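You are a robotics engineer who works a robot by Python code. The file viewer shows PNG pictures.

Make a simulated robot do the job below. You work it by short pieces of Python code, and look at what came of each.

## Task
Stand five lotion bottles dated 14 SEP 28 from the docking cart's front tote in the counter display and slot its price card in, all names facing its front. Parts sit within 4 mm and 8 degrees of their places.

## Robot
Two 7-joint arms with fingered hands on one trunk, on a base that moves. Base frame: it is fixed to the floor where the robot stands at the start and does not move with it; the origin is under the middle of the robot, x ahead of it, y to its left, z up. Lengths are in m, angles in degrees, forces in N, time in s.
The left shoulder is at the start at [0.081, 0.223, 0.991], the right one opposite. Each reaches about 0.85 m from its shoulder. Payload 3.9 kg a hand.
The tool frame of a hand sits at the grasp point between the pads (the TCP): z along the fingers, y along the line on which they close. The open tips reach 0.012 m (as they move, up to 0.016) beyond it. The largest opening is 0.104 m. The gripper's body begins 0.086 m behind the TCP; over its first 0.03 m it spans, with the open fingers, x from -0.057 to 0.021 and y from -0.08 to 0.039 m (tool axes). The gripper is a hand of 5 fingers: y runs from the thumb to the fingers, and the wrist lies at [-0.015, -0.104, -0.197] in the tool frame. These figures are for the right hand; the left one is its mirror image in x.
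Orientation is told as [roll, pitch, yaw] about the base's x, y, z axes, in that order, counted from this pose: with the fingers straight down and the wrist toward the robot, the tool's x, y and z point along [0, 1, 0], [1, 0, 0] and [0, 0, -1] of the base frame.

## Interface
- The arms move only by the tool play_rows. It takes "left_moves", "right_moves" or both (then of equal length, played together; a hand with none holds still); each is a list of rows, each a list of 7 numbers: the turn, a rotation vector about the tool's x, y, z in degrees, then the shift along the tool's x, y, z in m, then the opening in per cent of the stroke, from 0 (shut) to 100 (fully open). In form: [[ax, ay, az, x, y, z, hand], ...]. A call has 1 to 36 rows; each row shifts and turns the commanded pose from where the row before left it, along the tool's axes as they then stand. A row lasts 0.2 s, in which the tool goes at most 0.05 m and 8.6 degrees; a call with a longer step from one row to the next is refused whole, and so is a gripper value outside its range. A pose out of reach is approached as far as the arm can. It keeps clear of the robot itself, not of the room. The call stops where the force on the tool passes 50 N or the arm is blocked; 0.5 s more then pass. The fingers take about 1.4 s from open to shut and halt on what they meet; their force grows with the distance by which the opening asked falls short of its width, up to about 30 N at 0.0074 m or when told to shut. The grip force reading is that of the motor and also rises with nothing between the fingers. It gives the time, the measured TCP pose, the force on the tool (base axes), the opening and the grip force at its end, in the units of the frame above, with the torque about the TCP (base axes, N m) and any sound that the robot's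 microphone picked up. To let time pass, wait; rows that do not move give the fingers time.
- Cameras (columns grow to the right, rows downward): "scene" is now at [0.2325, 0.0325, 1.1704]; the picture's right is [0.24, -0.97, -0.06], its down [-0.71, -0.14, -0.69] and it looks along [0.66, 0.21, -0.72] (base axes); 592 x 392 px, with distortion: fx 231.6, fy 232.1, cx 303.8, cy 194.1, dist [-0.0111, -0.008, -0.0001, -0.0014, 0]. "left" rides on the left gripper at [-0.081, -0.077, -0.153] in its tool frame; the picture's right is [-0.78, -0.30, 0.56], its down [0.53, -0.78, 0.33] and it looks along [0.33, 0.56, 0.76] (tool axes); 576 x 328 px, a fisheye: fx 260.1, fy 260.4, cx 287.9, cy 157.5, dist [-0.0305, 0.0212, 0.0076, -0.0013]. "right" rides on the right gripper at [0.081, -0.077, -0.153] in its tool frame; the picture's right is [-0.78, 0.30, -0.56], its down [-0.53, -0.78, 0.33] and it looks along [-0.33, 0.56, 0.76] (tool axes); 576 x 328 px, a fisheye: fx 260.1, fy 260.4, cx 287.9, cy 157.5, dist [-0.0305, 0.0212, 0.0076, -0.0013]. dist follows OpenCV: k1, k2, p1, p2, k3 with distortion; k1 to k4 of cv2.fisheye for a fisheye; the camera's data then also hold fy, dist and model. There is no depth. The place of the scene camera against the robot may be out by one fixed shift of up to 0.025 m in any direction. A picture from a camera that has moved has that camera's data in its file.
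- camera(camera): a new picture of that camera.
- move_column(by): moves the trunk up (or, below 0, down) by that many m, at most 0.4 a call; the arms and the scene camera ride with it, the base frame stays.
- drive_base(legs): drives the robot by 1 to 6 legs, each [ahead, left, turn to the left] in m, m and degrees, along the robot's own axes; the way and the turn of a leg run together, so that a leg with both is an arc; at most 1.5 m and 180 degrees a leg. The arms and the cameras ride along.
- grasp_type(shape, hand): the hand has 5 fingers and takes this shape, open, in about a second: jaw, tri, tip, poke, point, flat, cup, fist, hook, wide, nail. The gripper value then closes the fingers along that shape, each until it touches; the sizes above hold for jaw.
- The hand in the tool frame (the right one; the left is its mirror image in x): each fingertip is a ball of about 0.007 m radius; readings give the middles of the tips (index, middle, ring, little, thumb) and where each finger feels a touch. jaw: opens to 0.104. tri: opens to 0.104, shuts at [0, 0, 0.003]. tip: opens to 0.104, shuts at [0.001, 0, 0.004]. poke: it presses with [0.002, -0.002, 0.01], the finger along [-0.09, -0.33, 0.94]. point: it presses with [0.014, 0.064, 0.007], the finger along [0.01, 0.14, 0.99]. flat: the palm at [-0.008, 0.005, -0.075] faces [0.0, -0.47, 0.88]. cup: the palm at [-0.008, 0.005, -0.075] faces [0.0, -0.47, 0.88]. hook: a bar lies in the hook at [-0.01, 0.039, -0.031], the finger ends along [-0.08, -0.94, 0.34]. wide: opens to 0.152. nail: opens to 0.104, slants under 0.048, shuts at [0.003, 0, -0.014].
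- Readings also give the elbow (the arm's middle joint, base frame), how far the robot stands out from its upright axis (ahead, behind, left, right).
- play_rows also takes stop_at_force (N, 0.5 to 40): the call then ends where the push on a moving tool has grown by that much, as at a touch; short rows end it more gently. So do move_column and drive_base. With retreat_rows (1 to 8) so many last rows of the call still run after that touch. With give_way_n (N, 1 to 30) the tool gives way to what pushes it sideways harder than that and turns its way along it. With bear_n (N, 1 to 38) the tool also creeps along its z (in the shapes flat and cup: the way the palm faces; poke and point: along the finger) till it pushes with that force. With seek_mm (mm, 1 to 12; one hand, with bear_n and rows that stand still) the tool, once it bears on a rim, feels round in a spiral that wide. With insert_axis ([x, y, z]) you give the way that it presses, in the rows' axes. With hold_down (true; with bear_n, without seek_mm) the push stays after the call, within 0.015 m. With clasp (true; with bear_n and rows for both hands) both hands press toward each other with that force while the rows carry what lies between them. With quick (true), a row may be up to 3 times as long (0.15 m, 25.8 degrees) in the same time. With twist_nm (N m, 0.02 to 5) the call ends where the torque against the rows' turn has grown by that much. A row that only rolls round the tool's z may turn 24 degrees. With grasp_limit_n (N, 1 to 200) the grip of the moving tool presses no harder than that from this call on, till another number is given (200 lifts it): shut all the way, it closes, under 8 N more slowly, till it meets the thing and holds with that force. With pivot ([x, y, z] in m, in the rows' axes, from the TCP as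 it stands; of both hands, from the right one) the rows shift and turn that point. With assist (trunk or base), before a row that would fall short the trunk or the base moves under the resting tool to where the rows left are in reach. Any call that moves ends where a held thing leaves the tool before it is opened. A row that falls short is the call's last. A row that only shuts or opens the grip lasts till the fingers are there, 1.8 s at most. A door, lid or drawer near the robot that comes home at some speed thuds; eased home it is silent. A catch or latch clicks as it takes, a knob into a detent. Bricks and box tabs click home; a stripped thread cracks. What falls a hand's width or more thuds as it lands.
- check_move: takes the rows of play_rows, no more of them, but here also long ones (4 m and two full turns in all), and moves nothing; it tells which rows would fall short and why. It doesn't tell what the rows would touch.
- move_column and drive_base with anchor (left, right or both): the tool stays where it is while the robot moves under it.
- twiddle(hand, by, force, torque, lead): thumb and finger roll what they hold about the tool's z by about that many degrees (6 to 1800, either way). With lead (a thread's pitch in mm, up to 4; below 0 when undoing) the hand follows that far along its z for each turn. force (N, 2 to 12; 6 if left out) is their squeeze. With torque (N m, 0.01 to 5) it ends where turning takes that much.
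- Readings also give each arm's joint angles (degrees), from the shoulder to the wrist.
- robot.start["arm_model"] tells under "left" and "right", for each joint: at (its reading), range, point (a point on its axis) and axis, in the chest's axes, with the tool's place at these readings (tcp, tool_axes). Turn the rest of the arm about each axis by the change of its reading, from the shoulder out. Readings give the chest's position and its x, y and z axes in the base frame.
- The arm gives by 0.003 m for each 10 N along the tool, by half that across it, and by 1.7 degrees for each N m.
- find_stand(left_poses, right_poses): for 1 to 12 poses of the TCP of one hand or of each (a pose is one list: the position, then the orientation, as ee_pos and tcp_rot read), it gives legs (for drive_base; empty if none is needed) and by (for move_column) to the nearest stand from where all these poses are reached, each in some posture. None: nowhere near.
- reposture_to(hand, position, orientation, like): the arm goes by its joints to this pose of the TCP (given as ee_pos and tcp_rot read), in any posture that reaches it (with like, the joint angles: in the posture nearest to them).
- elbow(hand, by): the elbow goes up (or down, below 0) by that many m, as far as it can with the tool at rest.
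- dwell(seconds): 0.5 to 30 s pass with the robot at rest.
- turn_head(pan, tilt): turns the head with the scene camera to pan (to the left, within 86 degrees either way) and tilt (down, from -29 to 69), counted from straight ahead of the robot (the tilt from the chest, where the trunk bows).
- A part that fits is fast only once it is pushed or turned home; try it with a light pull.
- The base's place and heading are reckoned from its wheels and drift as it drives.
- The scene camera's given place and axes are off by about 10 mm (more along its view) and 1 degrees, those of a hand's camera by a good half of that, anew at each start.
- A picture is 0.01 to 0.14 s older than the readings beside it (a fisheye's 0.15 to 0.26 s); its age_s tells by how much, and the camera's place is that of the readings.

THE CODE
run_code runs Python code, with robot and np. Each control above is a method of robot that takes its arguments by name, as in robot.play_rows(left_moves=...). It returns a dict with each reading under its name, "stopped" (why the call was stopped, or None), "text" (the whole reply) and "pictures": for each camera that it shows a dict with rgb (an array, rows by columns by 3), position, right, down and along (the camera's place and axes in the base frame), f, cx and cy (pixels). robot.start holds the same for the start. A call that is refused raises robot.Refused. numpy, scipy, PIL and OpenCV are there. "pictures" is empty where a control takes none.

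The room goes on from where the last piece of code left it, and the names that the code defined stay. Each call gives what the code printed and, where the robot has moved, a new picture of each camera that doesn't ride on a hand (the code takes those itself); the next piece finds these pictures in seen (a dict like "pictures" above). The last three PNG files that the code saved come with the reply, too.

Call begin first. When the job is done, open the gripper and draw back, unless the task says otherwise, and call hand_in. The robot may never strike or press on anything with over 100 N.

Request:
begin()

```text
The code runs in /workdir/runs/start0.
t: 0.0
left_ee_pos: [0.4423, 0.3271, 0.838]
left_tcp_rot: [-0.1, 0.2, 0.0]
left_contact_force: [-0.5, -0.8, -1.0]
left_ft_torque: [0.0, -0.02, -0.01]
left_grip_width: 0.1039
left_gripper_force: 0.1
left_shape: jaw
left_fingertips: [[-0.0062, 0.0582, 0.0033], [0.0113, 0.0594, 0.0043], [0.0277, 0.0592, -0.0003], [0.0433, 0.0574, -0.0186], [-0.0001, -0.0594, 0.0024]]
left_joint angles: [38.8, 53.8, 4.2, 134.0, 56.6, -106.4, 33.5]
left_elbow: [0.1803, 0.4883, 0.8264]
right_ee_pos: [0.5006, -0.1212, 0.7622]
right_tcp_rot: [-0.2, 0.1, 0.0]
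right_contact_force: [0.4, -0.3, 0.2]
right_ft_torque: [0.01, -0.01, 0.0]
right_grip_width: 0.1034
right_gripper_force: 0.0
right_shape: jaw
right_fingertips: [[0.006, 0.0579, 0.0031], [-0.0113, 0.0596, 0.0033], [-0.0279, 0.0594, 0.0005], [-0.0428, 0.0569, -0.0195], [-0.0002, -0.0595, 0.002]]
right_joint angles: [45.6, 10.5, -25.1, 125.3, 7.6, -115.2, 29.5]
right_elbow: [0.2655, -0.2763, 0.7235]
trunk travel left (down, up): [-0.124, 0.267]
robot x, y, heading: [0.0009, -0.001, 0.2]
stands out: [0.576, 0.44, 0.57, 0.339]
chest position: [0.0452, 0.0009, 1.0004]
chest axes: [[0.9678, -0.0003, -0.2519], [0.0, 1.0, -0.0012], [0.2519, 0.0012, 0.9678]]
head pan, tilt: [14.6, 32.3]
at 0 s; pictures: scene
```

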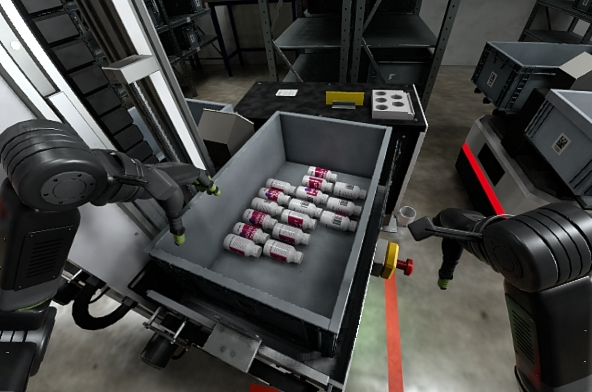

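```python
import numpy as np, cv2, os
from PIL import Image
print(robot.start.keys())
print(robot.start["arm_model"])
def save(p,name,scale=2,crop=None):
    im=p['rgb']
    if crop is not None:
        x0,y0,x1,y1=crop; im=im[y0:y1,x0:x1]
    im=cv2.resize(im,None,fx=scale,fy=scale,interpolation=cv2.INTER_CUBIC)
    Image.fromarray(im).save(name)
r=robot.camera(camera='scene'); ps=r['pictures']['scene']; print({k:v for k,v in ps.items() if k!='rgb'})
save(ps,'s.png',3)
r=robot.camera(camera='left'); pl=r['pictures']['left']; print({k:v for k,v in pl.items() if k!='rgb'})
save(pl,'l.png',2)
r=robot.camera(camera='right'); pr=r['pictures']['right']
save(pr,'r.png',2)
print(r['text'])
```

```text
dict_keys(['stopped', 'text', 't', 'left_ee_pos', 'left_tcp_rot', 'left_contact_force', 'left_ft_torque', 'left_grip_width', 'left_gripper_force', 'left_shape', 'left_fingertips', 'left_joint angles', 'left_elbow', 'right_ee_pos', 'right_tcp_rot', 'right_contact_force', 'right_ft_torque', 'right_grip_width', 'right_gripper_force', 'right_shape', 'right_fingertips', 'right_joint angles', 'right_elbow', 'trunk travel left (down, up)', 'robot x, y, heading', 'stands out', 'chest position', 'chest axes', 'head pan, tilt', 'pictures', 'arm_model'])
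{'left': {'at': [38.78, 53.8, 4.17, 133.98, 56.63, -106.45, 33.5], 'range': [[-66.0, 170.0], [-23.0, 147.0], [-147.0, 147.0], [2.0, 144.0], [-164.0, 164.0], [-115.0, 115.0], [-172.0, 172.0]], 'point': [[0.0381, 0.1523, 0.0005], [0.0381, 0.2218, 0.0006], [0.0745, 0.3012, -0.0445], [0.1742, 0.4873, -0.1363], [0.2164, 0.4482, -0.056], [0.273, 0.3391, 0.1089], [0.3161, 0.3392, 0.0748]], 'axis': [[0.0003, -1.0, -0.0012], [0.7785, -0.0005, 0.6276], [-0.3704, -0.8076, 0.4588], [0.5619, -0.5881, -0.5817], [-0.2751, 0.5303, -0.8019], [-0.3424, -0.8335, -0.4337], [-0.7837, -0.0013, 0.6211]], 'slides': [False, False, False, False, False, False, False], 'tcp': [0.4238, 0.3244, -0.0556], 'tool_axes': [[-0.0005, 1.0, 0.0013], [0.9677, 0.0002, 0.2521], [0.2521, 0.0014, -0.9677]]}, 'right': {'at': [45.56, 10.5, -25.12, 125.33, 7.59, -115.24, 29.53], 'range': [[-66.0, 170.0], [-23.0, 147.0], [-147.0, 147.0], [2.0, 144.0], [-164.0, 164.0], [-115.0, 115.0], [-172.0, 172.0]], 'point': [[0.0382, -0.1548, 0.0001], [0.0382, -0.2243, 0.0], [0.1073, -0.2421, -0.0675], [0.2824, -0.2753, -0.2133], [0.3168, -0.2304, -0.1323], [0.3485, -0.1389, 0.0491], [0.3917, -0.1389, 0.015]], 'axis': [[0.0003, -1.0, -0.0012], [-0.6989, 0.0006, -0.7152], [0.7033, -0.1811, -0.6875], [0.179, -0.8907, 0.4178], [0.1546, 0.4448, 0.8822], [0.3058, -0.8706, 0.3854], [0.7838, 0.0004, -0.621]], 'slides': [False, False, False, False, False, False, False], 'tcp': [0.4994, -0.1238, -0.1154], 'tool_axes': [[0.0003, 1.0, 0.001], [0.9676, -0.0006, 0.2523], [0.2523, 0.0009, -0.9676]]}}
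{'position': array([0.2325, 0.0325, 1.1704]), 'right': array([ 0.2439, -0.9678, -0.0623]), 'down': array([-0.7131, -0.1354, -0.6879]), 'along': array([ 0.6573,  0.2122, -0.7232]), 'f': 231.6, 'cx': 303.8, 'cy': 194.1, 'fy': 232.1, 'dist': array([-0.0111, -0.008 , -0.0001, -0.0014,  0.    ]), 'model': 'radial', 'age_s': 0.055}
{'position': array([0.3664, 0.2458, 0.9906]), 'right': array([-0.2982, -0.777 , -0.5543]), 'down': array([-0.7777,  0.5345, -0.3309]), 'along': array([ 0.5533,  0.3324, -0.7638]), 'f': 260.1, 'cx': 287.9, 'cy': 157.5, 'fy': 260.4, 'dist': array([-0.0305,  0.0212,  0.0076, -0.0013]), 'model': 'fisheye', 'age_s': 0.24}
taken
at 0 s; pictures: s.png, l.png, r.png
```

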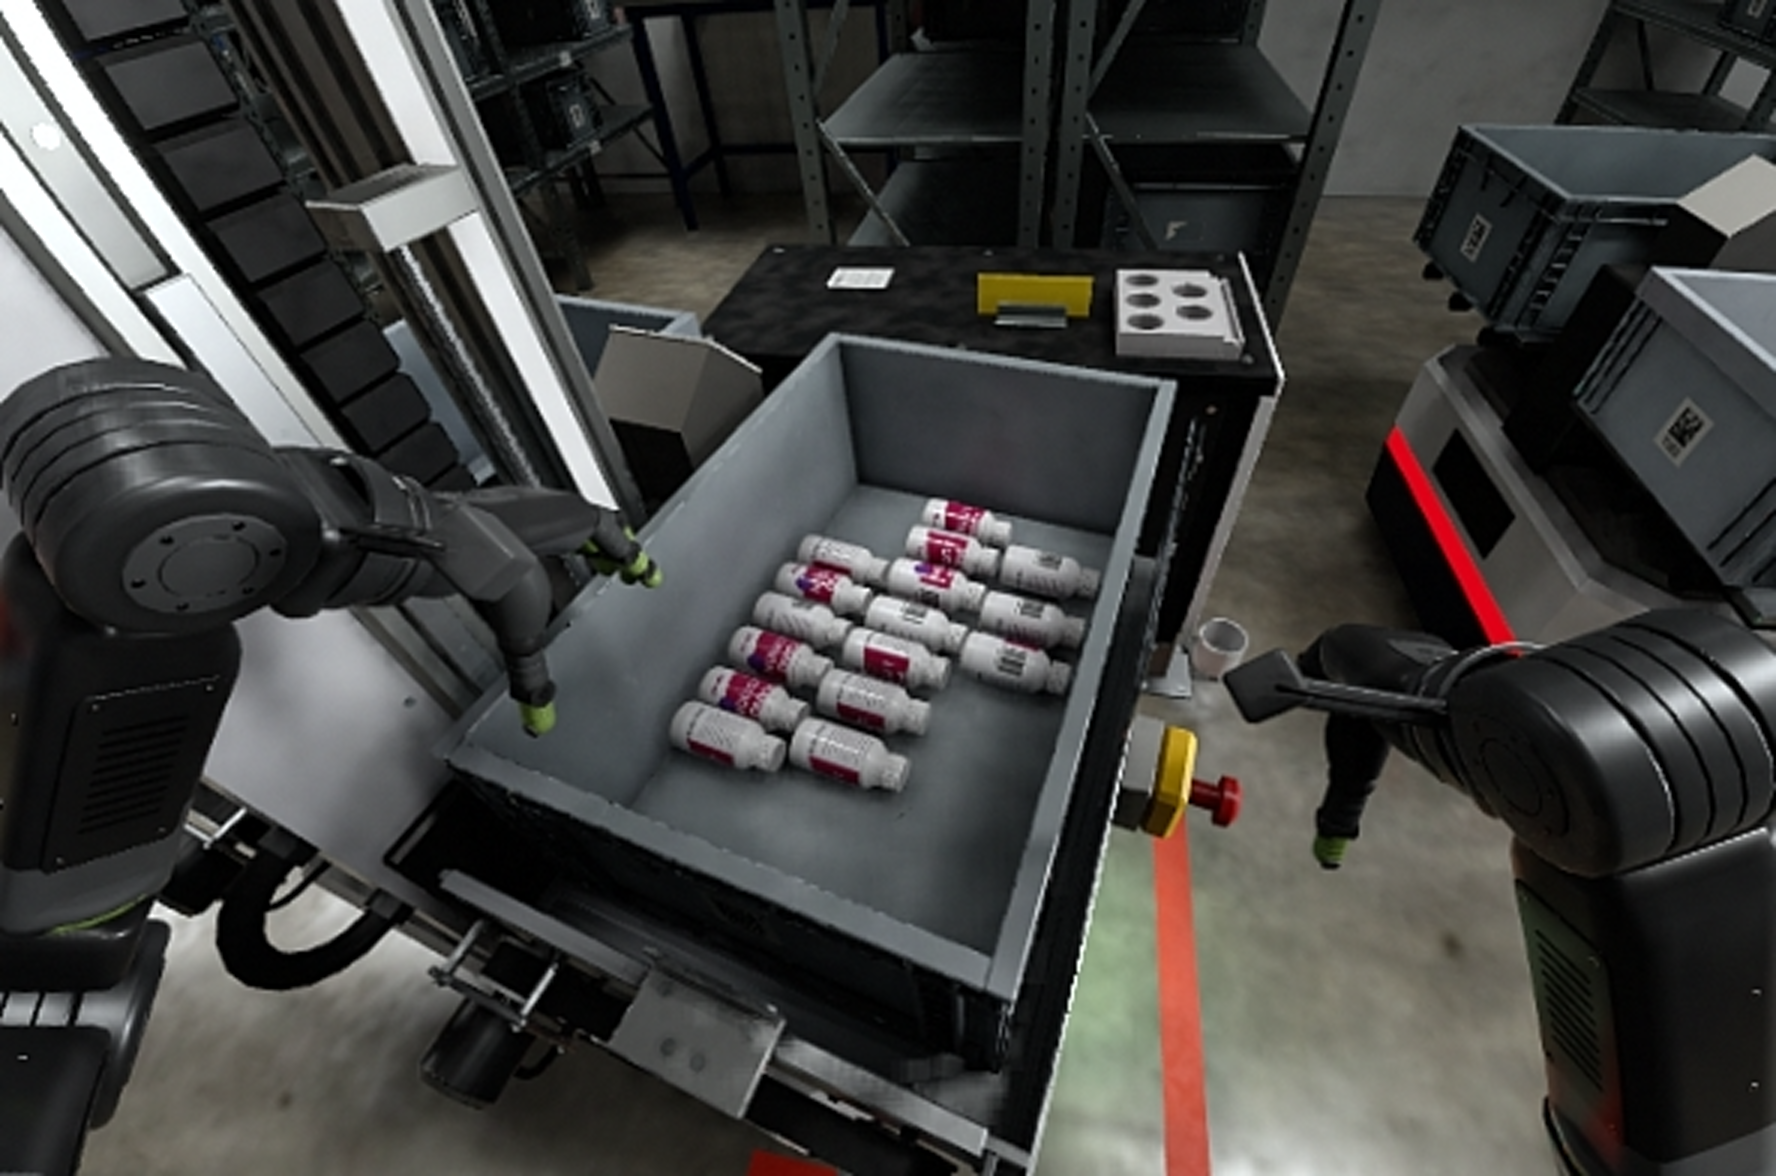

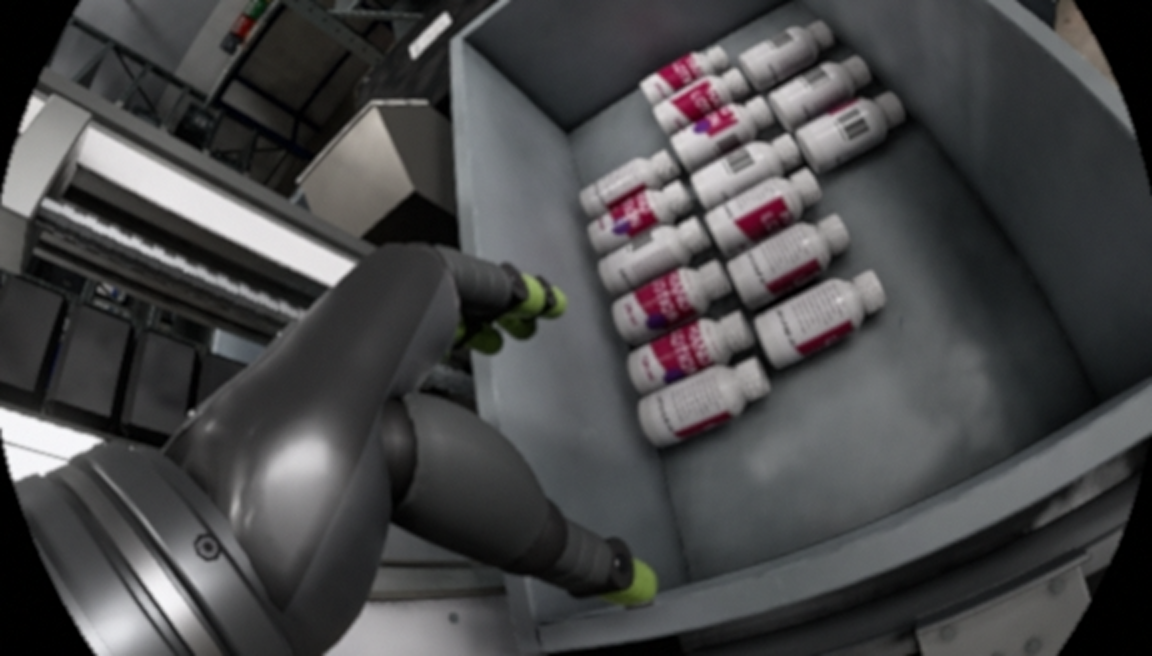

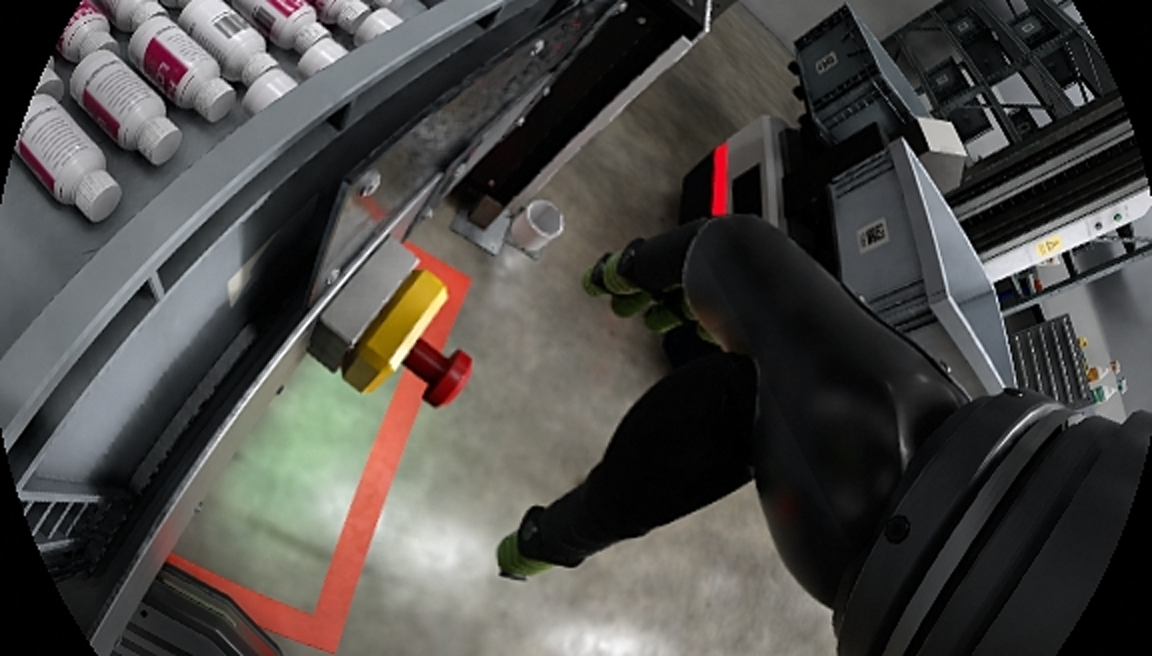

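```python
from scipy.spatial.transform import Rotation as Rot
def Kof(p): return np.array([[p['f'],0,p['cx']],[0,p['fy'],p['cy']],[0,0,1.]])
def Rof(p):
    R=np.stack([p['right'],p['down'],p['along']],1)
    u,s,vt=np.linalg.svd(R); return u@vt
def ray(p,u,v):
    pt=np.array([[[u,v]]],float)
    if p['model']=='fisheye':
        x=(u-p['cx'])/p['f']; y=(v-p['cy'])/p['fy']; td=np.hypot(x,y); k=p['dist']; t=td
        for i in range(20):
            t-= (t*(1+k[0]*t**2+k[1]*t**4+k[2]*t**6+k[3]*t**8)-td)/(1+3*k[0]*t**2+5*k[1]*t**4+7*k[2]*t**6+9*k[3]*t**8)
        d=np.array([np.sin(t)*x/max(td,1e-9),np.sin(t)*y/max(td,1e-9),np.cos(t)])
    else:
        n=cv2.undistortPoints(pt,Kof(p),np.array(p['dist']))[0,0]; d=np.array([n[0],n[1],1.])
    d=Rof(p)@d; return d/np.linalg.norm(d)
def proj(p,P):
    P=np.atleast_2d(np.array(P,float)); c=(P-p['position'])@Rof(p); k=p['dist']
    if p['model']=='fisheye':
        r=np.hypot(c[:,0],c[:,1]); t=np.arctan2(r,c[:,2]); td=t*(1+k[0]*t**2+k[1]*t**4+k[2]*t**6+k[3]*t**8)
        x=td*c[:,0]/np.maximum(r,1e-9); y=td*c[:,1]/np.maximum(r,1e-9)
    else:
        a=c[:,0]/c[:,2]; b=c[:,1]/c[:,2]; r2=a*a+b*b; g=1+k[0]*r2+k[1]*r2**2+k[4]*r2**3
        x=a*g+2*k[2]*a*b+k[3]*(r2+2*a*a); y=b*g+k[2]*(r2+2*b*b)+2*k[3]*a*b
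    return np.stack([x*p['f']+p['cx'],y*p['fy']+p['cy']],1)
def onz(p,u,v,z):
    d=ray(p,u,v); return p['position']+d*(z-p['position'][2])/d[2]
def tri(obs):
    A=np.zeros((3,3)); b=np.zeros(3)
    for p,u,v in obs:
        d=ray(p,u,v); M=np.eye(3)-np.outer(d,d); A+=M; b+=M@p['position']
    X=np.linalg.solve(A,b)
    return X,[np.round(proj(p,X)[0]-[u,v],1) for p,u,v in obs]
def cam(c): return robot.camera(camera=c)['pictures'][c]
np.set_printoptions(precision=4,suppress=True)
ps0,pl0,pr0=ps,pl,pr
# tote corners
print('far-left rim',tri([(ps,833/3,337/3),(pl,455/2,38/2)]))
print('near-left rim',tri([(ps,447/3,762/3),(pl,538/2,650/2)]))
print('cap nearest row2',tri([(ps,897/3,775/3),(pl,875/2,290/2),(pr,163/2,145/2)]))
print('cap nearest row1',tri([(ps,774/3,755/3),(pl,760/2,378/2),(pr,105/2,202/2)]))
print('estop',tri([(ps,1232/3,800/3),(pr,455/2,380/2)]))
print('cup',tri([(ps,1222/3,637/3),(pr,543/2,218/2)]))
out=[]
for pan,tilt in [(-30,35),(-70,35),(60,35)]:
    r=robot.turn_head(pan=pan,tilt=tilt); p=cam('scene'); out.append(p); save(p,f'h{pan}.png',2)
heads=out
```

```text
far-left rim (array([1.0573, 0.3788, 0.7288]), [array([-0.2, -0.4]), array([0.6, 0.1])])
near-left rim (array([0.3656, 0.3982, 0.7985]), [array([-3.5, -0.7]), array([ 5.7, -3.2])])
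cap nearest row2 (array([0.5439, 0.1627, 0.5728]), [array([ 0.3, -4.4]), array([ -6. , -13.7]), array([-15.6,  21.1])])
cap nearest row1 (array([0.5852, 0.3183, 0.3914]), [array([7.4, 9. ]), array([-5.3, -3.9]), array([ -7.2, -11.1])])
estop (array([ 0.5282, -0.1092,  0.6508]), [array([-3.9, -1.7]), array([5.4, 5.8])])
cup (array([ 0.7408, -0.1298,  0.583 ]), [array([-2.4,  2. ]), array([ 5.2, -1.3])])
at 6 s; pictures: scene, h-30.png, h-70.png, h60.png
```

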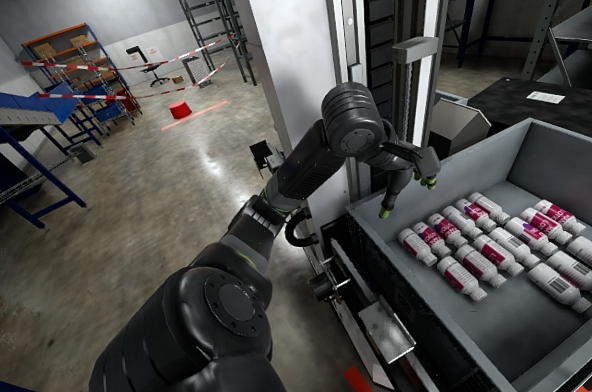

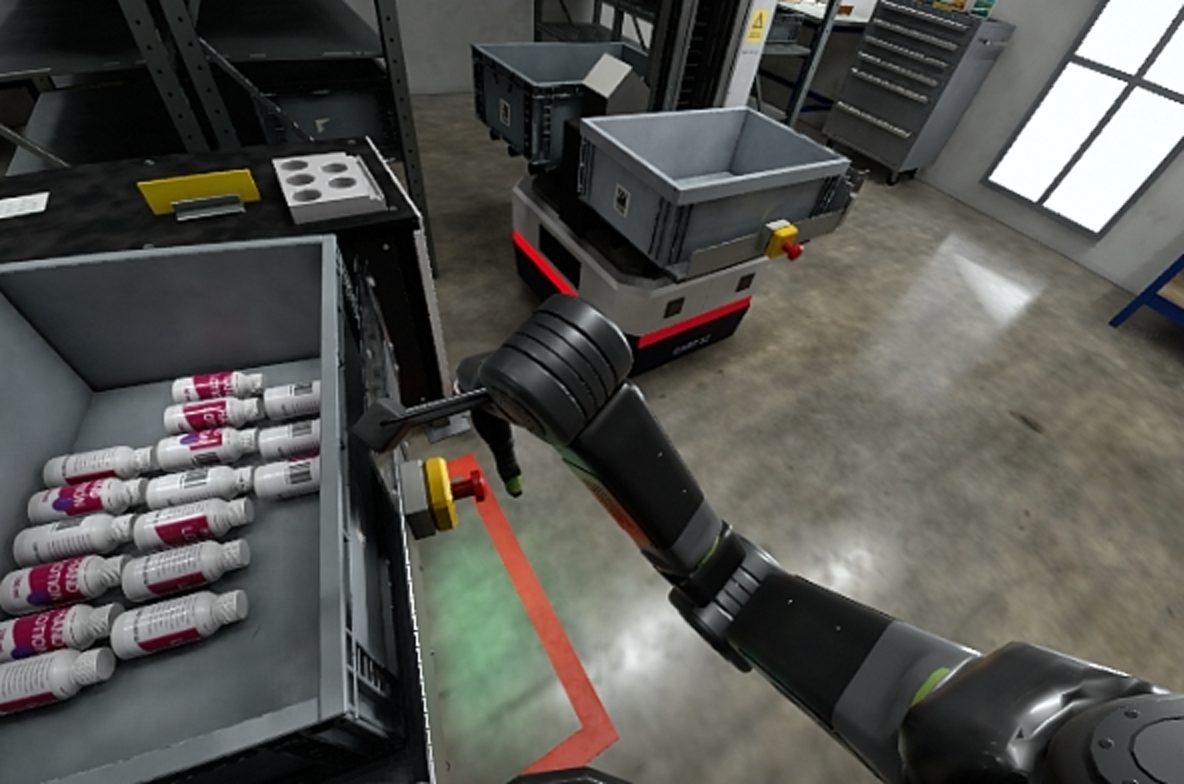

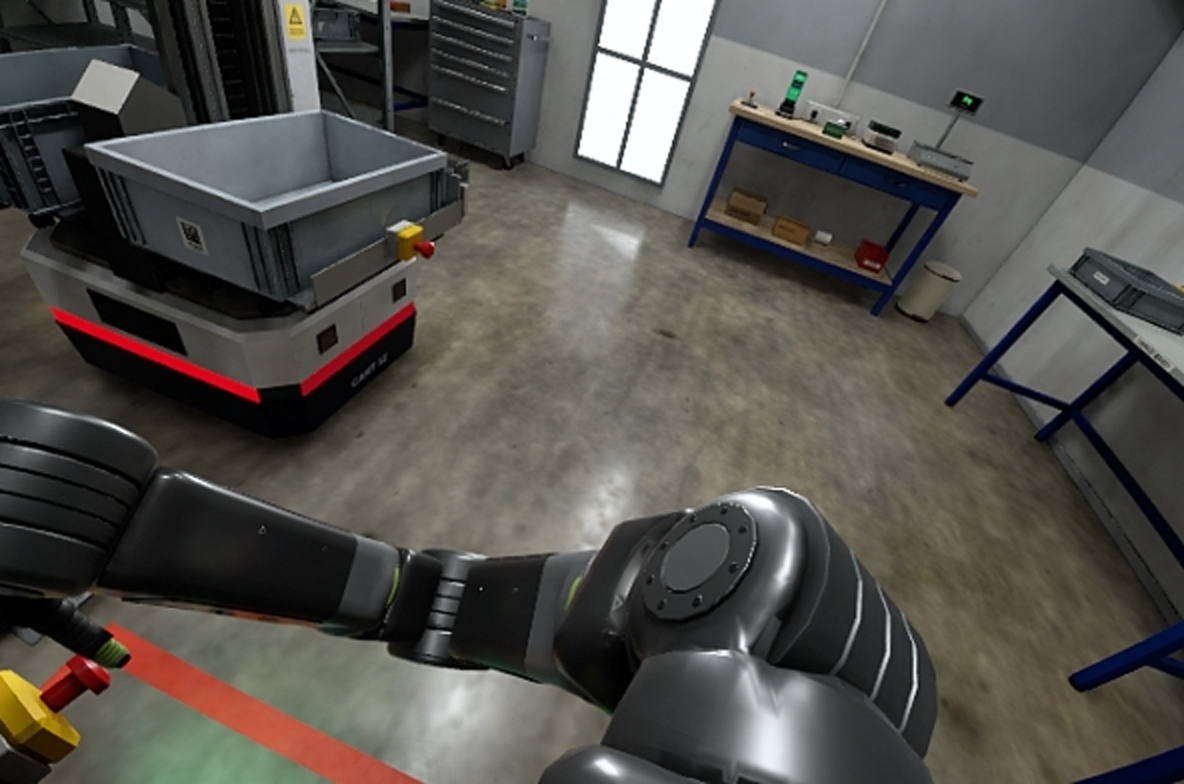

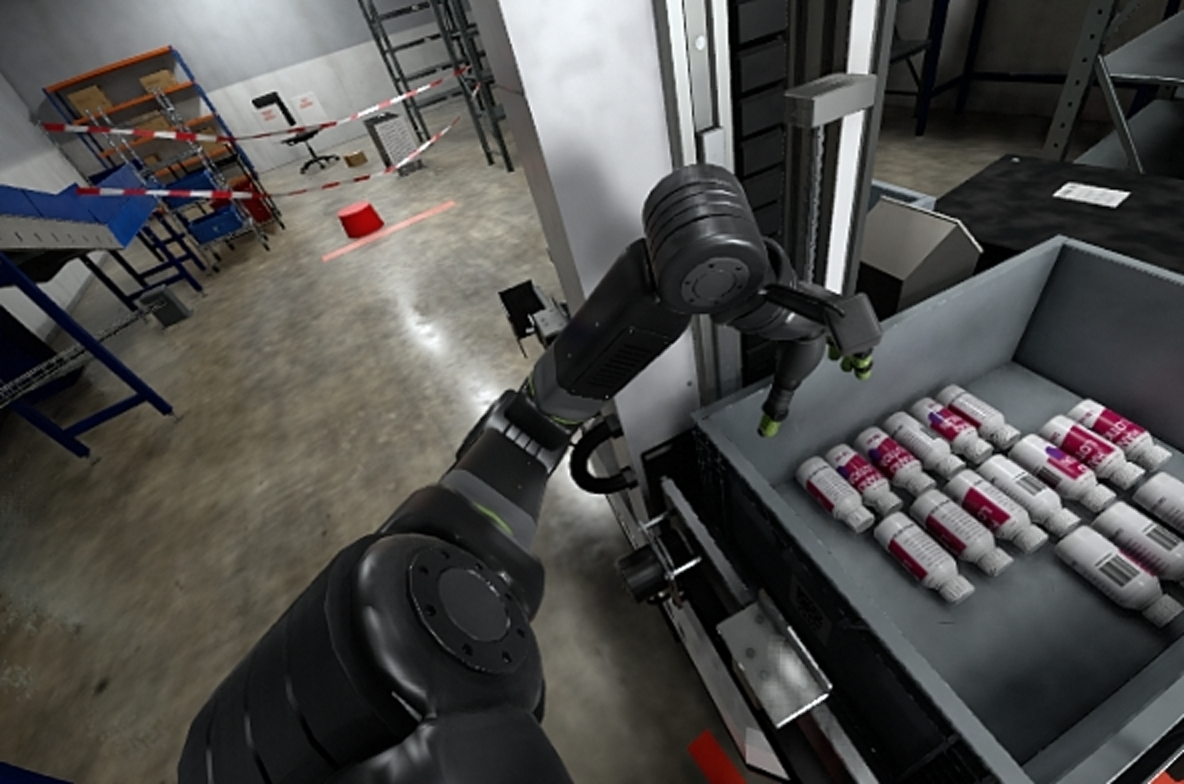

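```python
print('cap nearest row2',tri([(ps,897/3,775/3),(pl,875/2,290/2),(pr,105/2,202/2)]))
print('cap 2 row2',tri([(ps,920/3,718/3),(pl,838/2,232/2),(pr,163/2,145/2)]))
print('cap 3 row2',tri([(ps,940/3,673/3),(pl,812/2,185/2),(pr,220/2,104/2)]))
def ortho(p,z,x0,x1,y0,y1,res):
    xs=np.arange(x1,x0,-res); ys=np.arange(y1,y0,-res)
    X,Y=np.meshgrid(xs,ys,indexing='ij'); P=np.stack([X.ravel(),Y.ravel(),np.full(X.size,z)],1)
    uv=proj(p,P); c=(P-p['position'])@Rof(p)
    if p['model']!='fisheye':
        bad=(c[:,2]<=0)|(np.hypot(c[:,0],c[:,1])>1.8*c[:,2]); uv[bad]=-10
    im=cv2.remap(p['rgb'],uv[:,0].reshape(X.shape).astype('f4'),uv[:,1].reshape(X.shape).astype('f4'),cv2.INTER_CUBIC)
    return im
def grid(im,x0,x1,y0,y1,res,step):
    im=im.copy()
    for x in np.arange(np.ceil(x0/step)*step,x1,step):
        r=int(round((x1-x)/res)); cv2.line(im,(0,r),(im.shape[1],r),(0,255,255),1); cv2.putText(im,f'{x:.2f}',(2,r-2),0,0.45,(255,255,0),1)
    for y in np.arange(np.ceil(y0/step)*step,y1,step):
        c=int(round((y1-y)/res)); cv2.line(im,(c,0),(c,im.shape[0]),(0,255,255),1); cv2.putText(im,f'{y:.2f}',(c+2,12),0,0.45,(255,255,0),1)
    return im
b=(-0.8,2.4,-2.4,0.8,0.003)
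im=ortho(heads[0],0,*b); im2=ortho(heads[1],0,*b)
m=im.sum(2)==0; im[m]=im2[m]
Image.fromarray(grid(im,*b,0.4)).save('floor.png')
b=(0.2,1.7,-0.6,0.8,0.0013)
Image.fromarray(grid(ortho(ps,0.76,*b),*b,0.1)).save('top.png')
```

```text
cap nearest row2 (array([0.5213, 0.1647, 0.5785]), [array([-2.6,  1.6]), array([ 0.2, -4.3]), array([1.3, 1. ])])
cap 2 row2 (array([0.5828, 0.16  , 0.5816]), [array([-3.3,  1.6]), array([ 0.8, -4. ]), array([2.6, 0.5])])
cap 3 row2 (array([0.6387, 0.1517, 0.5821]), [array([-3. ,  1.7]), array([ 0.2, -3.9]), array([2.4, 0.8])])
at 6 s; pictures: floor.png, top.png
```

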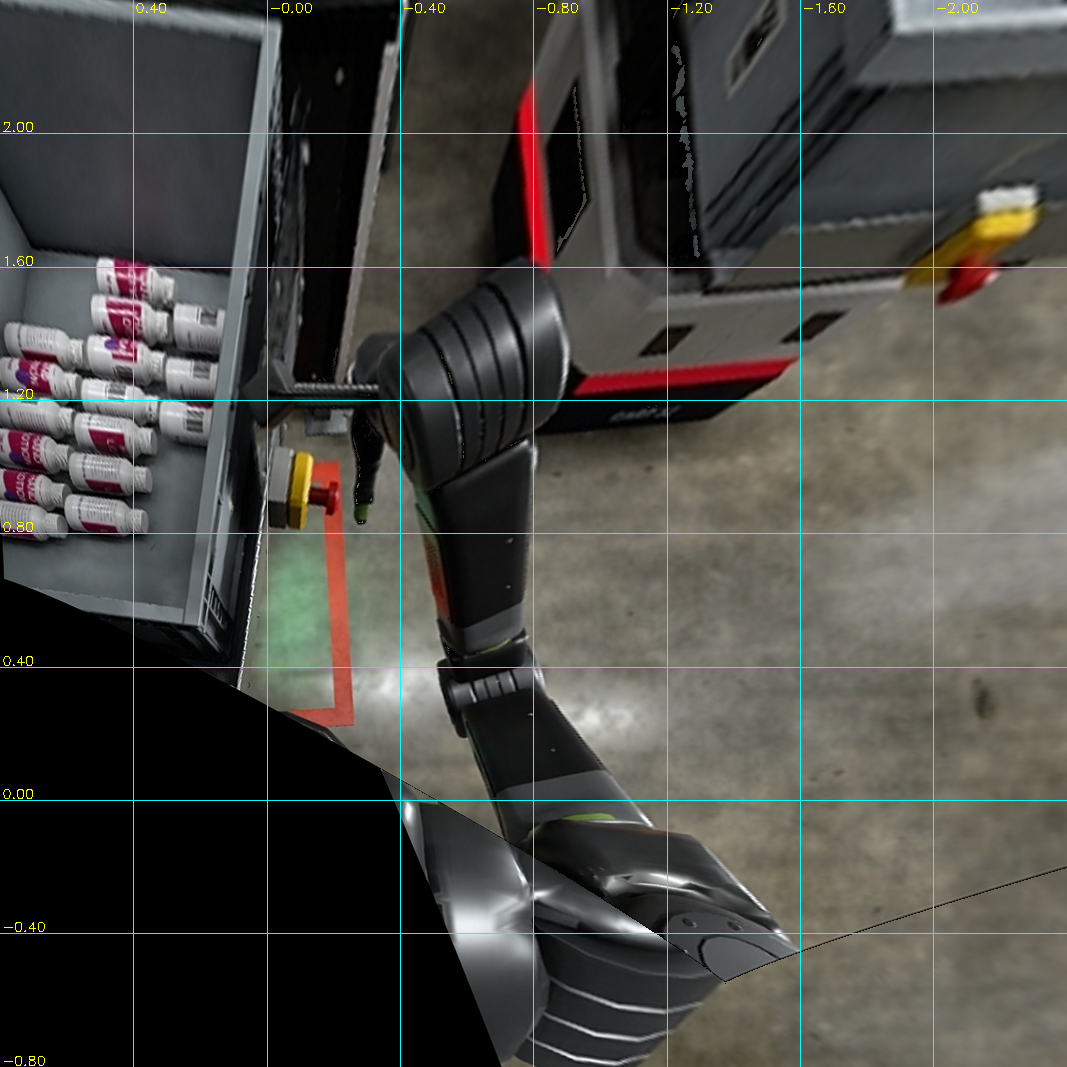

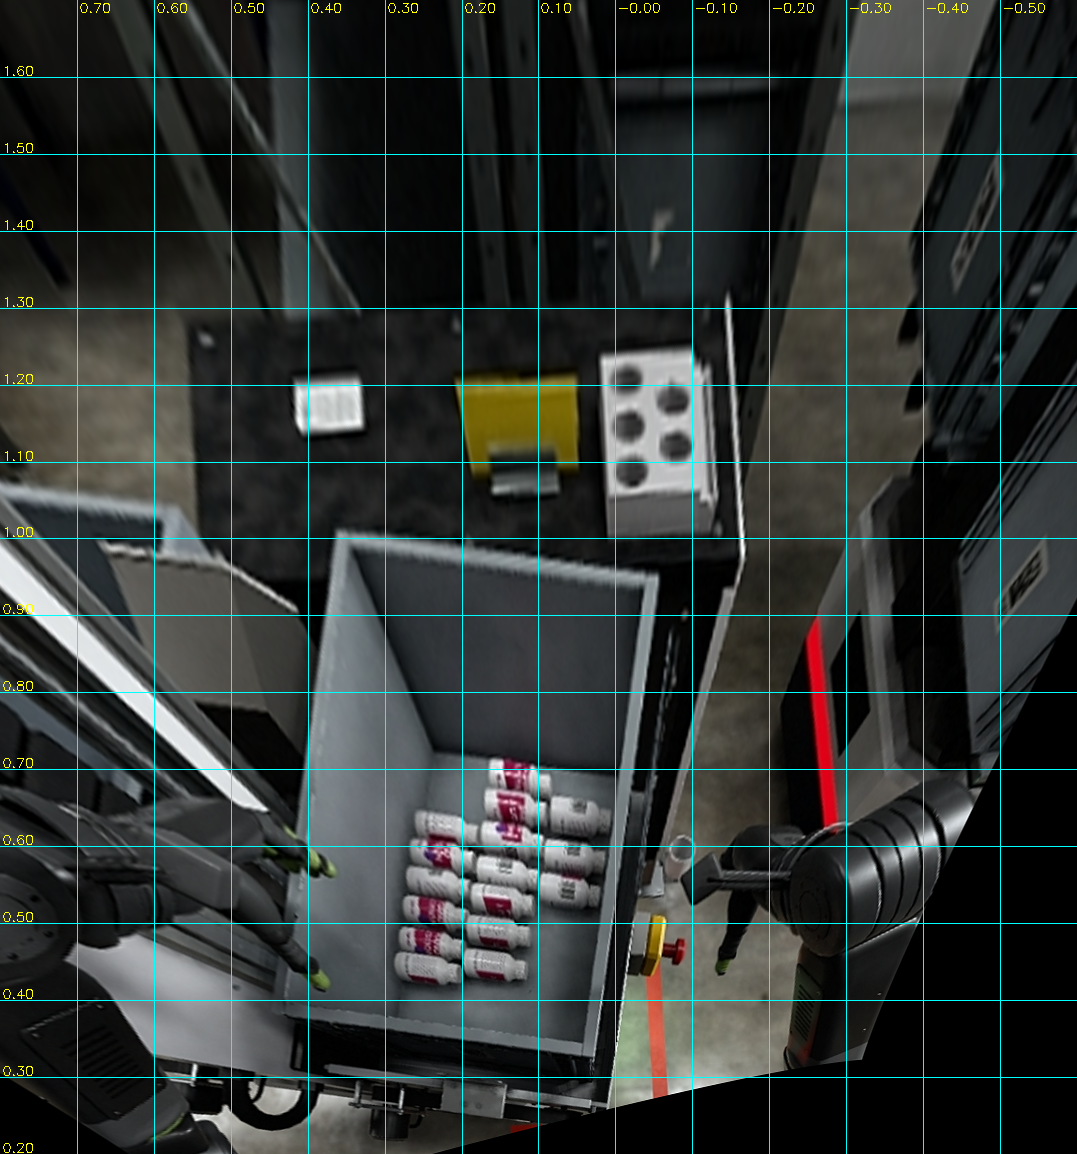

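```python
import time
R0=np.array([[0,1,0],[1,0,0],[0,0,-1.]]).T
def rpy2R(e): return Rot.from_euler('xyz',e,degrees=True).as_matrix()@R0
def R2rpy(R): return Rot.from_matrix(R@R0.T).as_euler('xyz',degrees=True)
S={}
def upd(r):
    for k,v in r.items():
        if k not in('pictures',): S[k]=v
    return r
upd(robot.start)
GR={'left':100,'right':100}
def pose(h): return np.array(S[h+'_ee_pos'],float),rpy2R(S[h+'_tcp_rot'])
def mkrows(p,R,p1,R1,g,step=0.035,ang=6,n=None):
    rv=Rot.from_matrix(R.T@R1).as_rotvec(); d=np.array(p1,float)-p
    if n is None: n=max(1,int(np.ceil(max(np.linalg.norm(d)/step,np.degrees(np.linalg.norm(rv))/ang))))
    rows=[]; Rc=R.copy(); dR=Rot.from_rotvec(rv/n).as_matrix()
    for i in range(n):
        rows.append([float(x) for x in list(np.degrees(rv/n))+list(Rc.T@d/n)+[g]]); Rc=Rc@dR
    return rows
def brief(h):
    print(h,'t',S['t'],'pos',S[h+'_ee_pos'],'rpy',S[h+'_tcp_rot'],'F',S[h+'_contact_force'],'w',S[h+'_grip_width'],'gf',S[h+'_gripper_force'],'J',S[h+'_joint angles'],'elb',S[h+'_elbow'],'STOP:',S['stopped'])
def play(h,rows,**kw):
    for i in range(0,len(rows),36):
        r=upd(robot.play_rows(**{h+'_moves':rows[i:i+36]},**kw))
        if r['stopped']: break
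    return r
def goto(h,p1=None,R1=None,g=None,step=0.035,ang=6,quiet=False,**kw):
    p,R=pose(h)
    if p1 is None: p1=p
    if R1 is None: R1=R
    R1=np.array(R1,float)
    if R1.shape==(3,): R1=rpy2R(R1)
    if g is not None: GR[h]=g
    r=play(h,mkrows(p,R,p1,R1,GR[h],step,ang),**kw)
    if not quiet: brief(h)
    return r
def check(h,wps):
    p,R=pose(h); rows=[]
    for p1,R1 in wps:
        R1=np.array(R1,float)
        if R1.shape==(3,): R1=rpy2R(R1)
        rows+=mkrows(p,R,p1,R1,GR[h],n=1); p,R=np.array(p1,float),R1
    r=robot.check_move(**{h+'_moves':rows}); print(r['text']); return r
robot.turn_head(pan=10,tilt=32)
check('right',[([0.50,-0.14,0.92],[0,0,0]),([0.6,0.1,0.92],[0,0,0])])
r=goto('right',[0.50,-0.14,0.92],[0,0,0]); print(r['text'])
```

```text
every row is in reach
right fingertips at the last pose, as now bent (base frame): [[0.656, 0.104, 0.919], [0.657, 0.087, 0.918], [0.657, 0.07, 0.922], [0.655, 0.055, 0.941], [0.539, 0.098, 0.92]]
right t 9.2 pos [0.4986, -0.1428, 0.919] rpy [-0.2, 0.0, 0.0] F [-0.4, 0.1, -0.3] w 0.1038 gf 0.0 J [90.8, 34.8, -46.5, 121.8, 57.7, -115.7, 63.5] elb [0.3556, -0.3981, 0.9382] STOP: None
t: 9.2
left_ee_pos: [0.4423, 0.3271, 0.8382]
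left_tcp_rot: [-0.1, 0.2, 0.0]
left_contact_force: [0.3, 0.0, -0.8]
left_ft_torque: [-0.03, 0.0, 0.01]
left_grip_width: 0.1039
left_gripper_force: 0.0
left_shape: jaw
left_fingertips: [[-0.0062, 0.0582, 0.0033], [0.0113, 0.0594, 0.0043], [0.0277, 0.0592, -0.0003], [0.0433, 0.0574, -0.0186], [-0.0001, -0.0594, 0.0024]]
left_joint angles: [38.7, 53.8, 4.4, 133.9, 56.8, -106.5, 33.5]
left_elbow: [0.1775, 0.4885, 0.8256]
right_ee_pos: [0.4986, -0.1428, 0.919]
right_tcp_rot: [-0.2, 0.0, 0.0]
right_contact_force: [-0.4, 0.1, -0.3]
right_ft_torque: [0.0, -0.02, -0.02]
right_grip_width: 0.1038
right_gripper_force: 0.0
right_shape: jaw
right_fingertips: [[0.006, 0.0579, 0.0031], [-0.0113, 0.0596, 0.0033], [-0.0279, 0.0594, 0.0005], [-0.0428, 0.0569, -0.0195], [-0.0002, -0.0595, 0.002]]
right_joint angles: [90.8, 34.8, -46.5, 121.8, 57.7, -115.7, 63.5]
right_elbow: [0.3556, -0.3981, 0.9382]
right joints allow a turn about the tool's z of: [130.0, -220.0]
trunk travel left (down, up): [-0.124, 0.267]
robot x, y, heading: [0.0009, -0.001, 0.2]
stands out: [0.575, 0.44, 0.57, 0.474]
chest position: [0.0455, 0.0005, 1.0003]
chest axes: [[0.9676, -0.0002, -0.2524], [0.0, 1.0, -0.0008], [0.2524, 0.0007, 0.9676]]
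head pan, tilt: [10.0, 31.9]
at 9 s; pictures: scene
```

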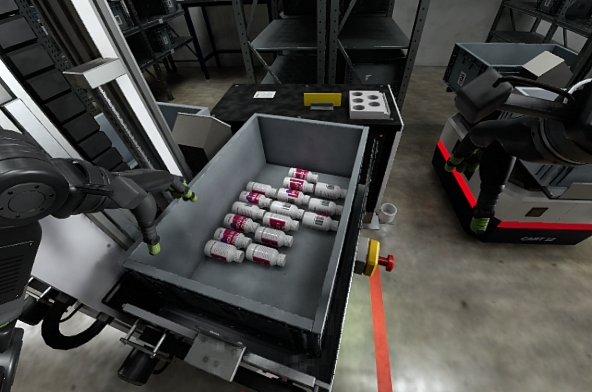

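```python
goto('right',[0.58,0.08,0.88],[0,0,0])
pa=cam('right'); save(pa,'a.png',3)
goto('right',[0.68,0.10,0.86],[0,0,0])
pb=cam('right'); save(pb,'b.png',3)
```

```text
right t 11.1 pos [0.5785, 0.0803, 0.8814] rpy [0.1, 0.0, 0.0] F [-0.2, -0.5, -0.3] w 0.1038 gf 0.0 J [106.0, 3.7, -76.0, 85.0, 53.5, -96.1, 75.0] elb [0.4125, -0.2277, 1.006] STOP: None
right t 12.5 pos [0.6821, 0.0989, 0.8623] rpy [0.2, 0.0, 0.0] F [-0.1, -0.4, 0.0] w 0.1038 gf 0.0 J [109.0, -6.7, -83.3, 52.0, 58.0, -78.1, 60.3] elb [0.4029, -0.1654, 1.0204] STOP: None
at 12 s; pictures: scene, a.png, b.png
```

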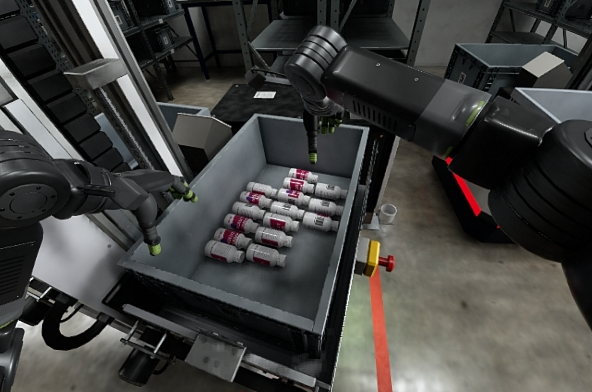

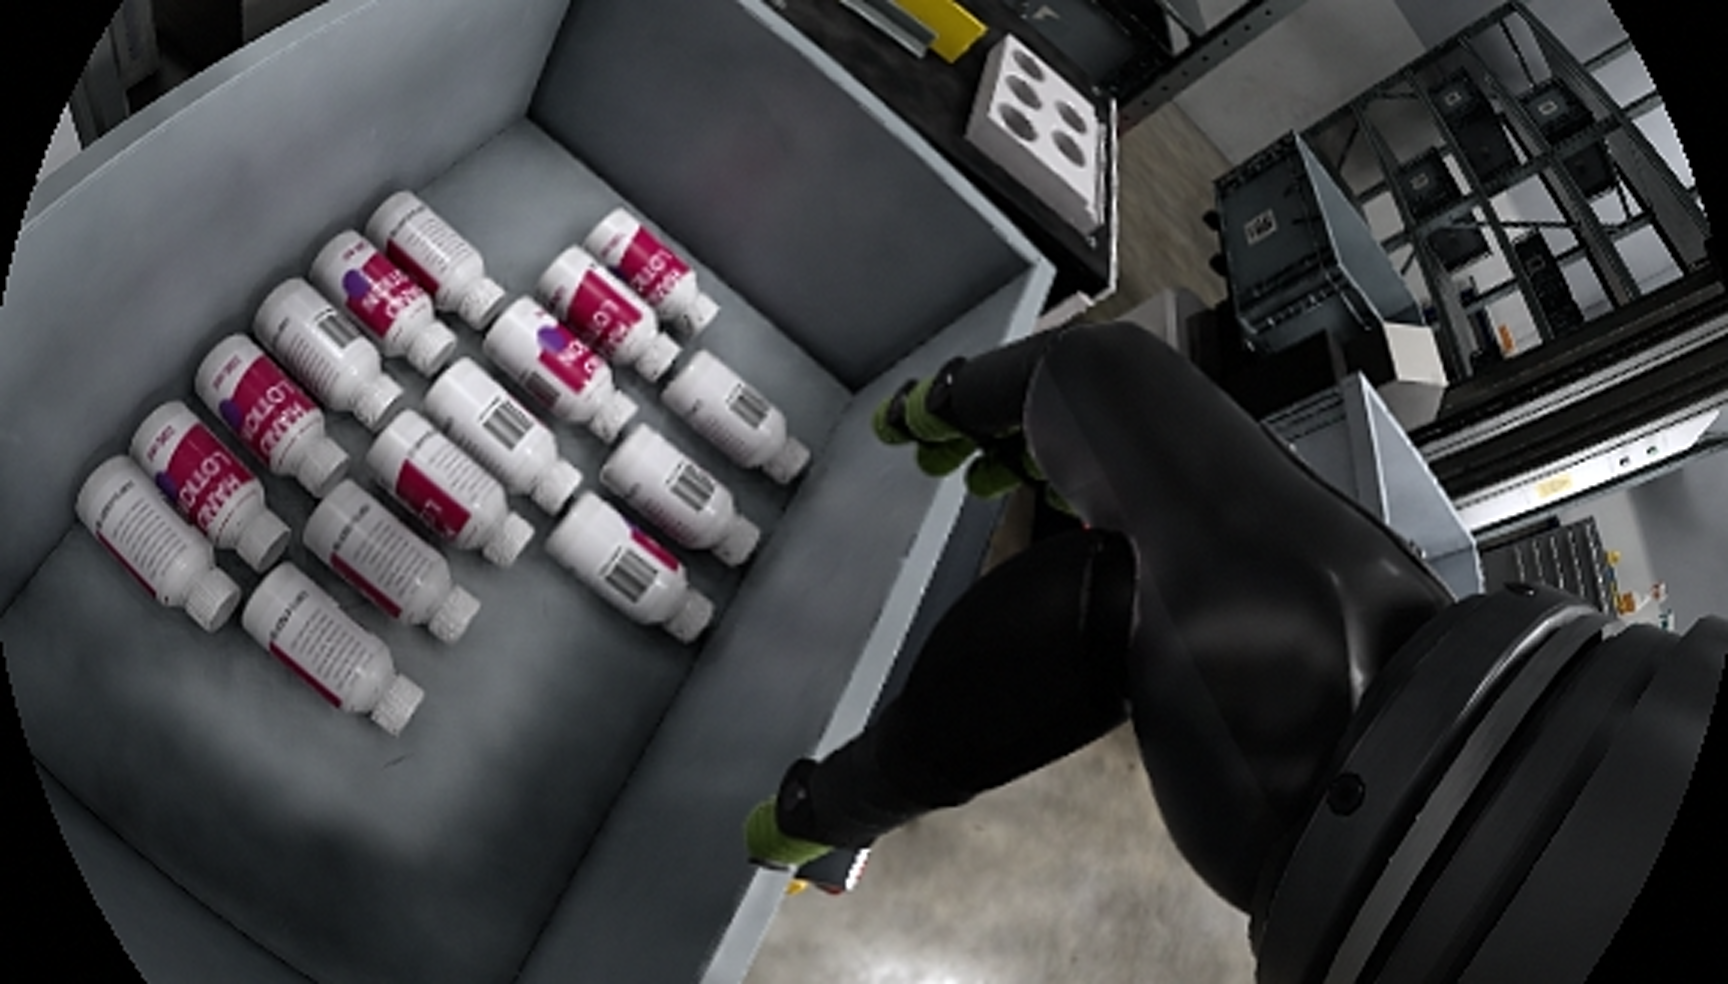

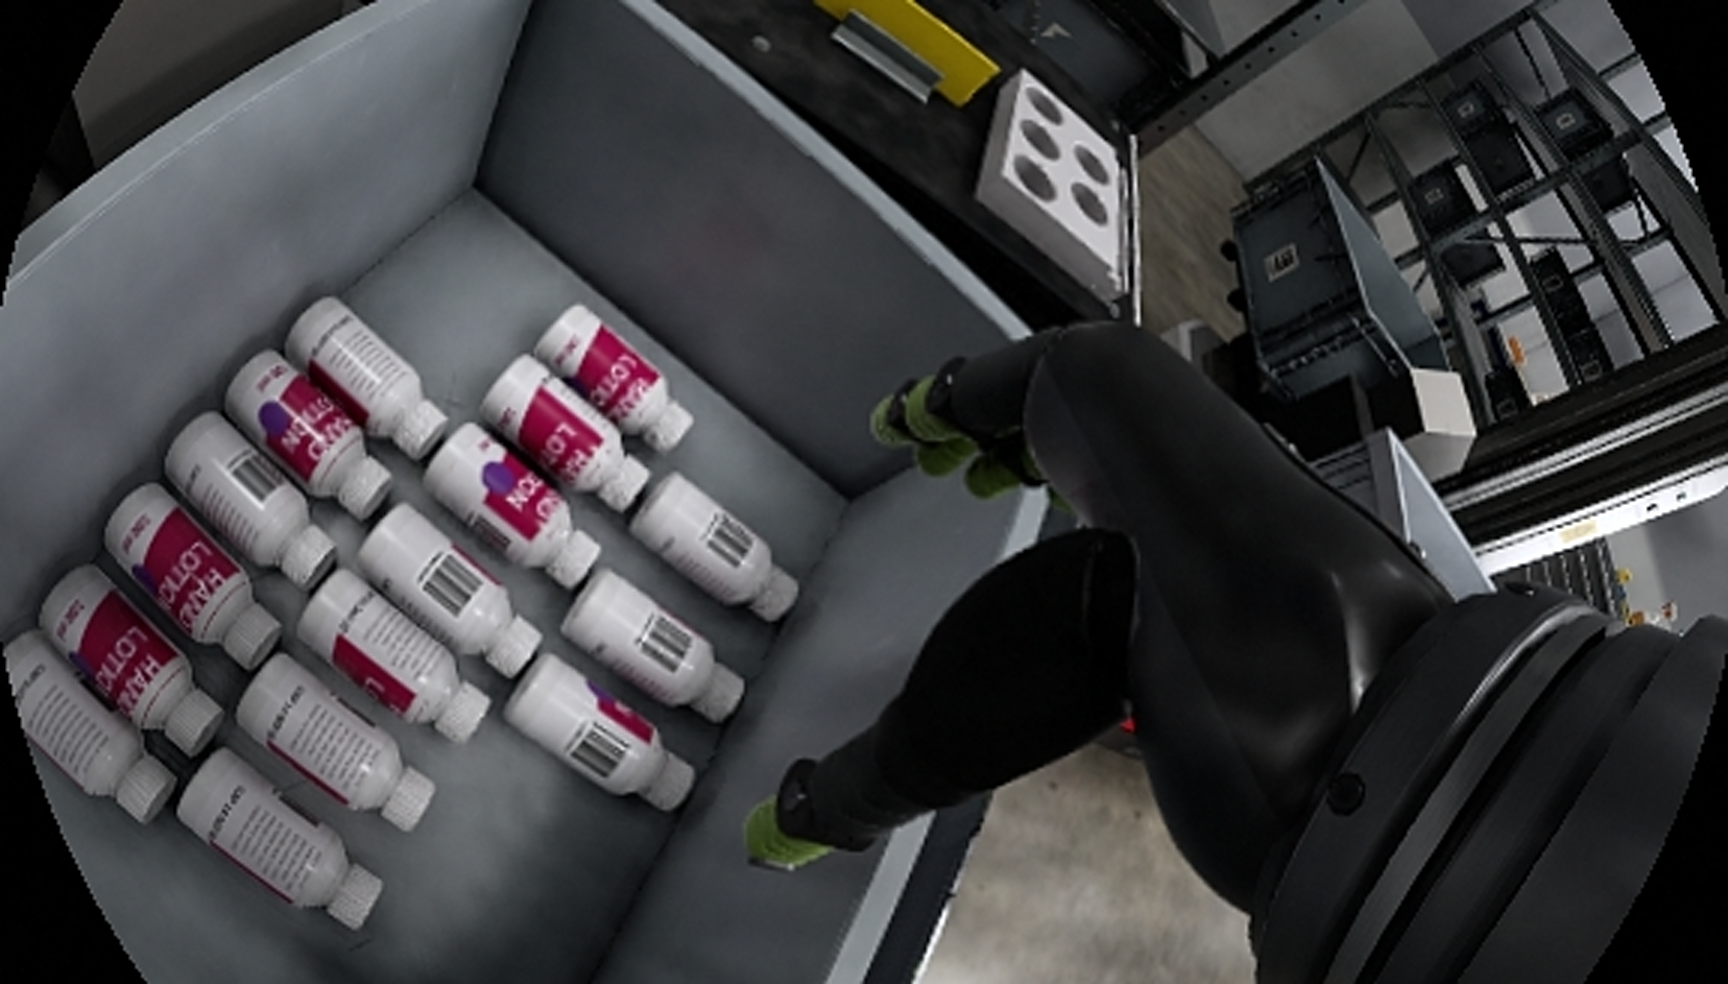

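```python
def T3(*a): return tri([(p,(u-1)/3,(v-1)/3) for p,u,v in a])
print('floor far-left',T3((pa,527,117),(pb,472,188),(ps0,858,484)))
print('floor far-right',T3((pa,853,391),(pb,849,499)))
print('rim far-right outer',T3((pa,1054,268),(ps0,1177,381)))
print('cap r2-1',T3((pa,407,716),(pb,362,910)),T3((pa,407,716),(pr0,105*1.5,202*1.5)))
print('disp corner far-left',T3((pa,1008,35),(pb,1022,69),(ps0,1117,270)))
print('disp corner near-left',T3((pa,985,115),(pb,999,171),(ps0,1117,331)))
print('hole near back',T3((pa,1019,124),(pb,1035,181),(ps0,1145,321)))
print('hole near front',T3((pa,1069,149),(pb,1090,205),(ps0,1194,313)))
b=(0.35,1.05,-0.1,0.5,0.0006)
Image.fromarray(grid(ortho(pb,0.59,*b),*b,0.1)).save('top.png')
```

```text
floor far-left (array([0.9336, 0.3378, 0.5808]), [array([2.2, 0.9]), array([2.9, 1.4]), array([-3.2,  0. ])])
floor far-right (array([ 0.9001, -0.0043,  0.5726]), [array([0.2, 0. ]), array([-0.2, -0. ])])
rim far-right outer (array([ 0.9968, -0.0617,  0.7299]), [array([ 1.4, -1.1]), array([-0.4,  1.3])])
cap r2-1 (array([0.5225, 0.1673, 0.5963]), [array([-0., -0.]), array([0., 0.])]) (array([0.5223, 0.1678, 0.5787]), [array([-0.5,  0.4]), array([ 0.7, -0.4])])
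disp corner far-left (array([1.5322, 0.0171, 0.637 ]), [array([0.6, 0.8]), array([-0.2, -0.9]), array([-0.2,  0.2])])
disp corner near-left (array([1.2562, 0.0091, 0.6556]), [array([1.3, 0.8]), array([ 0.4, -1.7]), array([-0.7,  1.2])])
hole near back (array([ 1.2843, -0.0302,  0.6602]), [array([1. , 1.1]), array([ 0.6, -1.9]), array([-0.7,  1.2])])
hole near front (array([ 1.3284, -0.1032,  0.659 ]), [array([0.9, 1.2]), array([ 0.1, -1.5]), array([-0.5,  0.6])])
at 12 s; pictures: top.png
```

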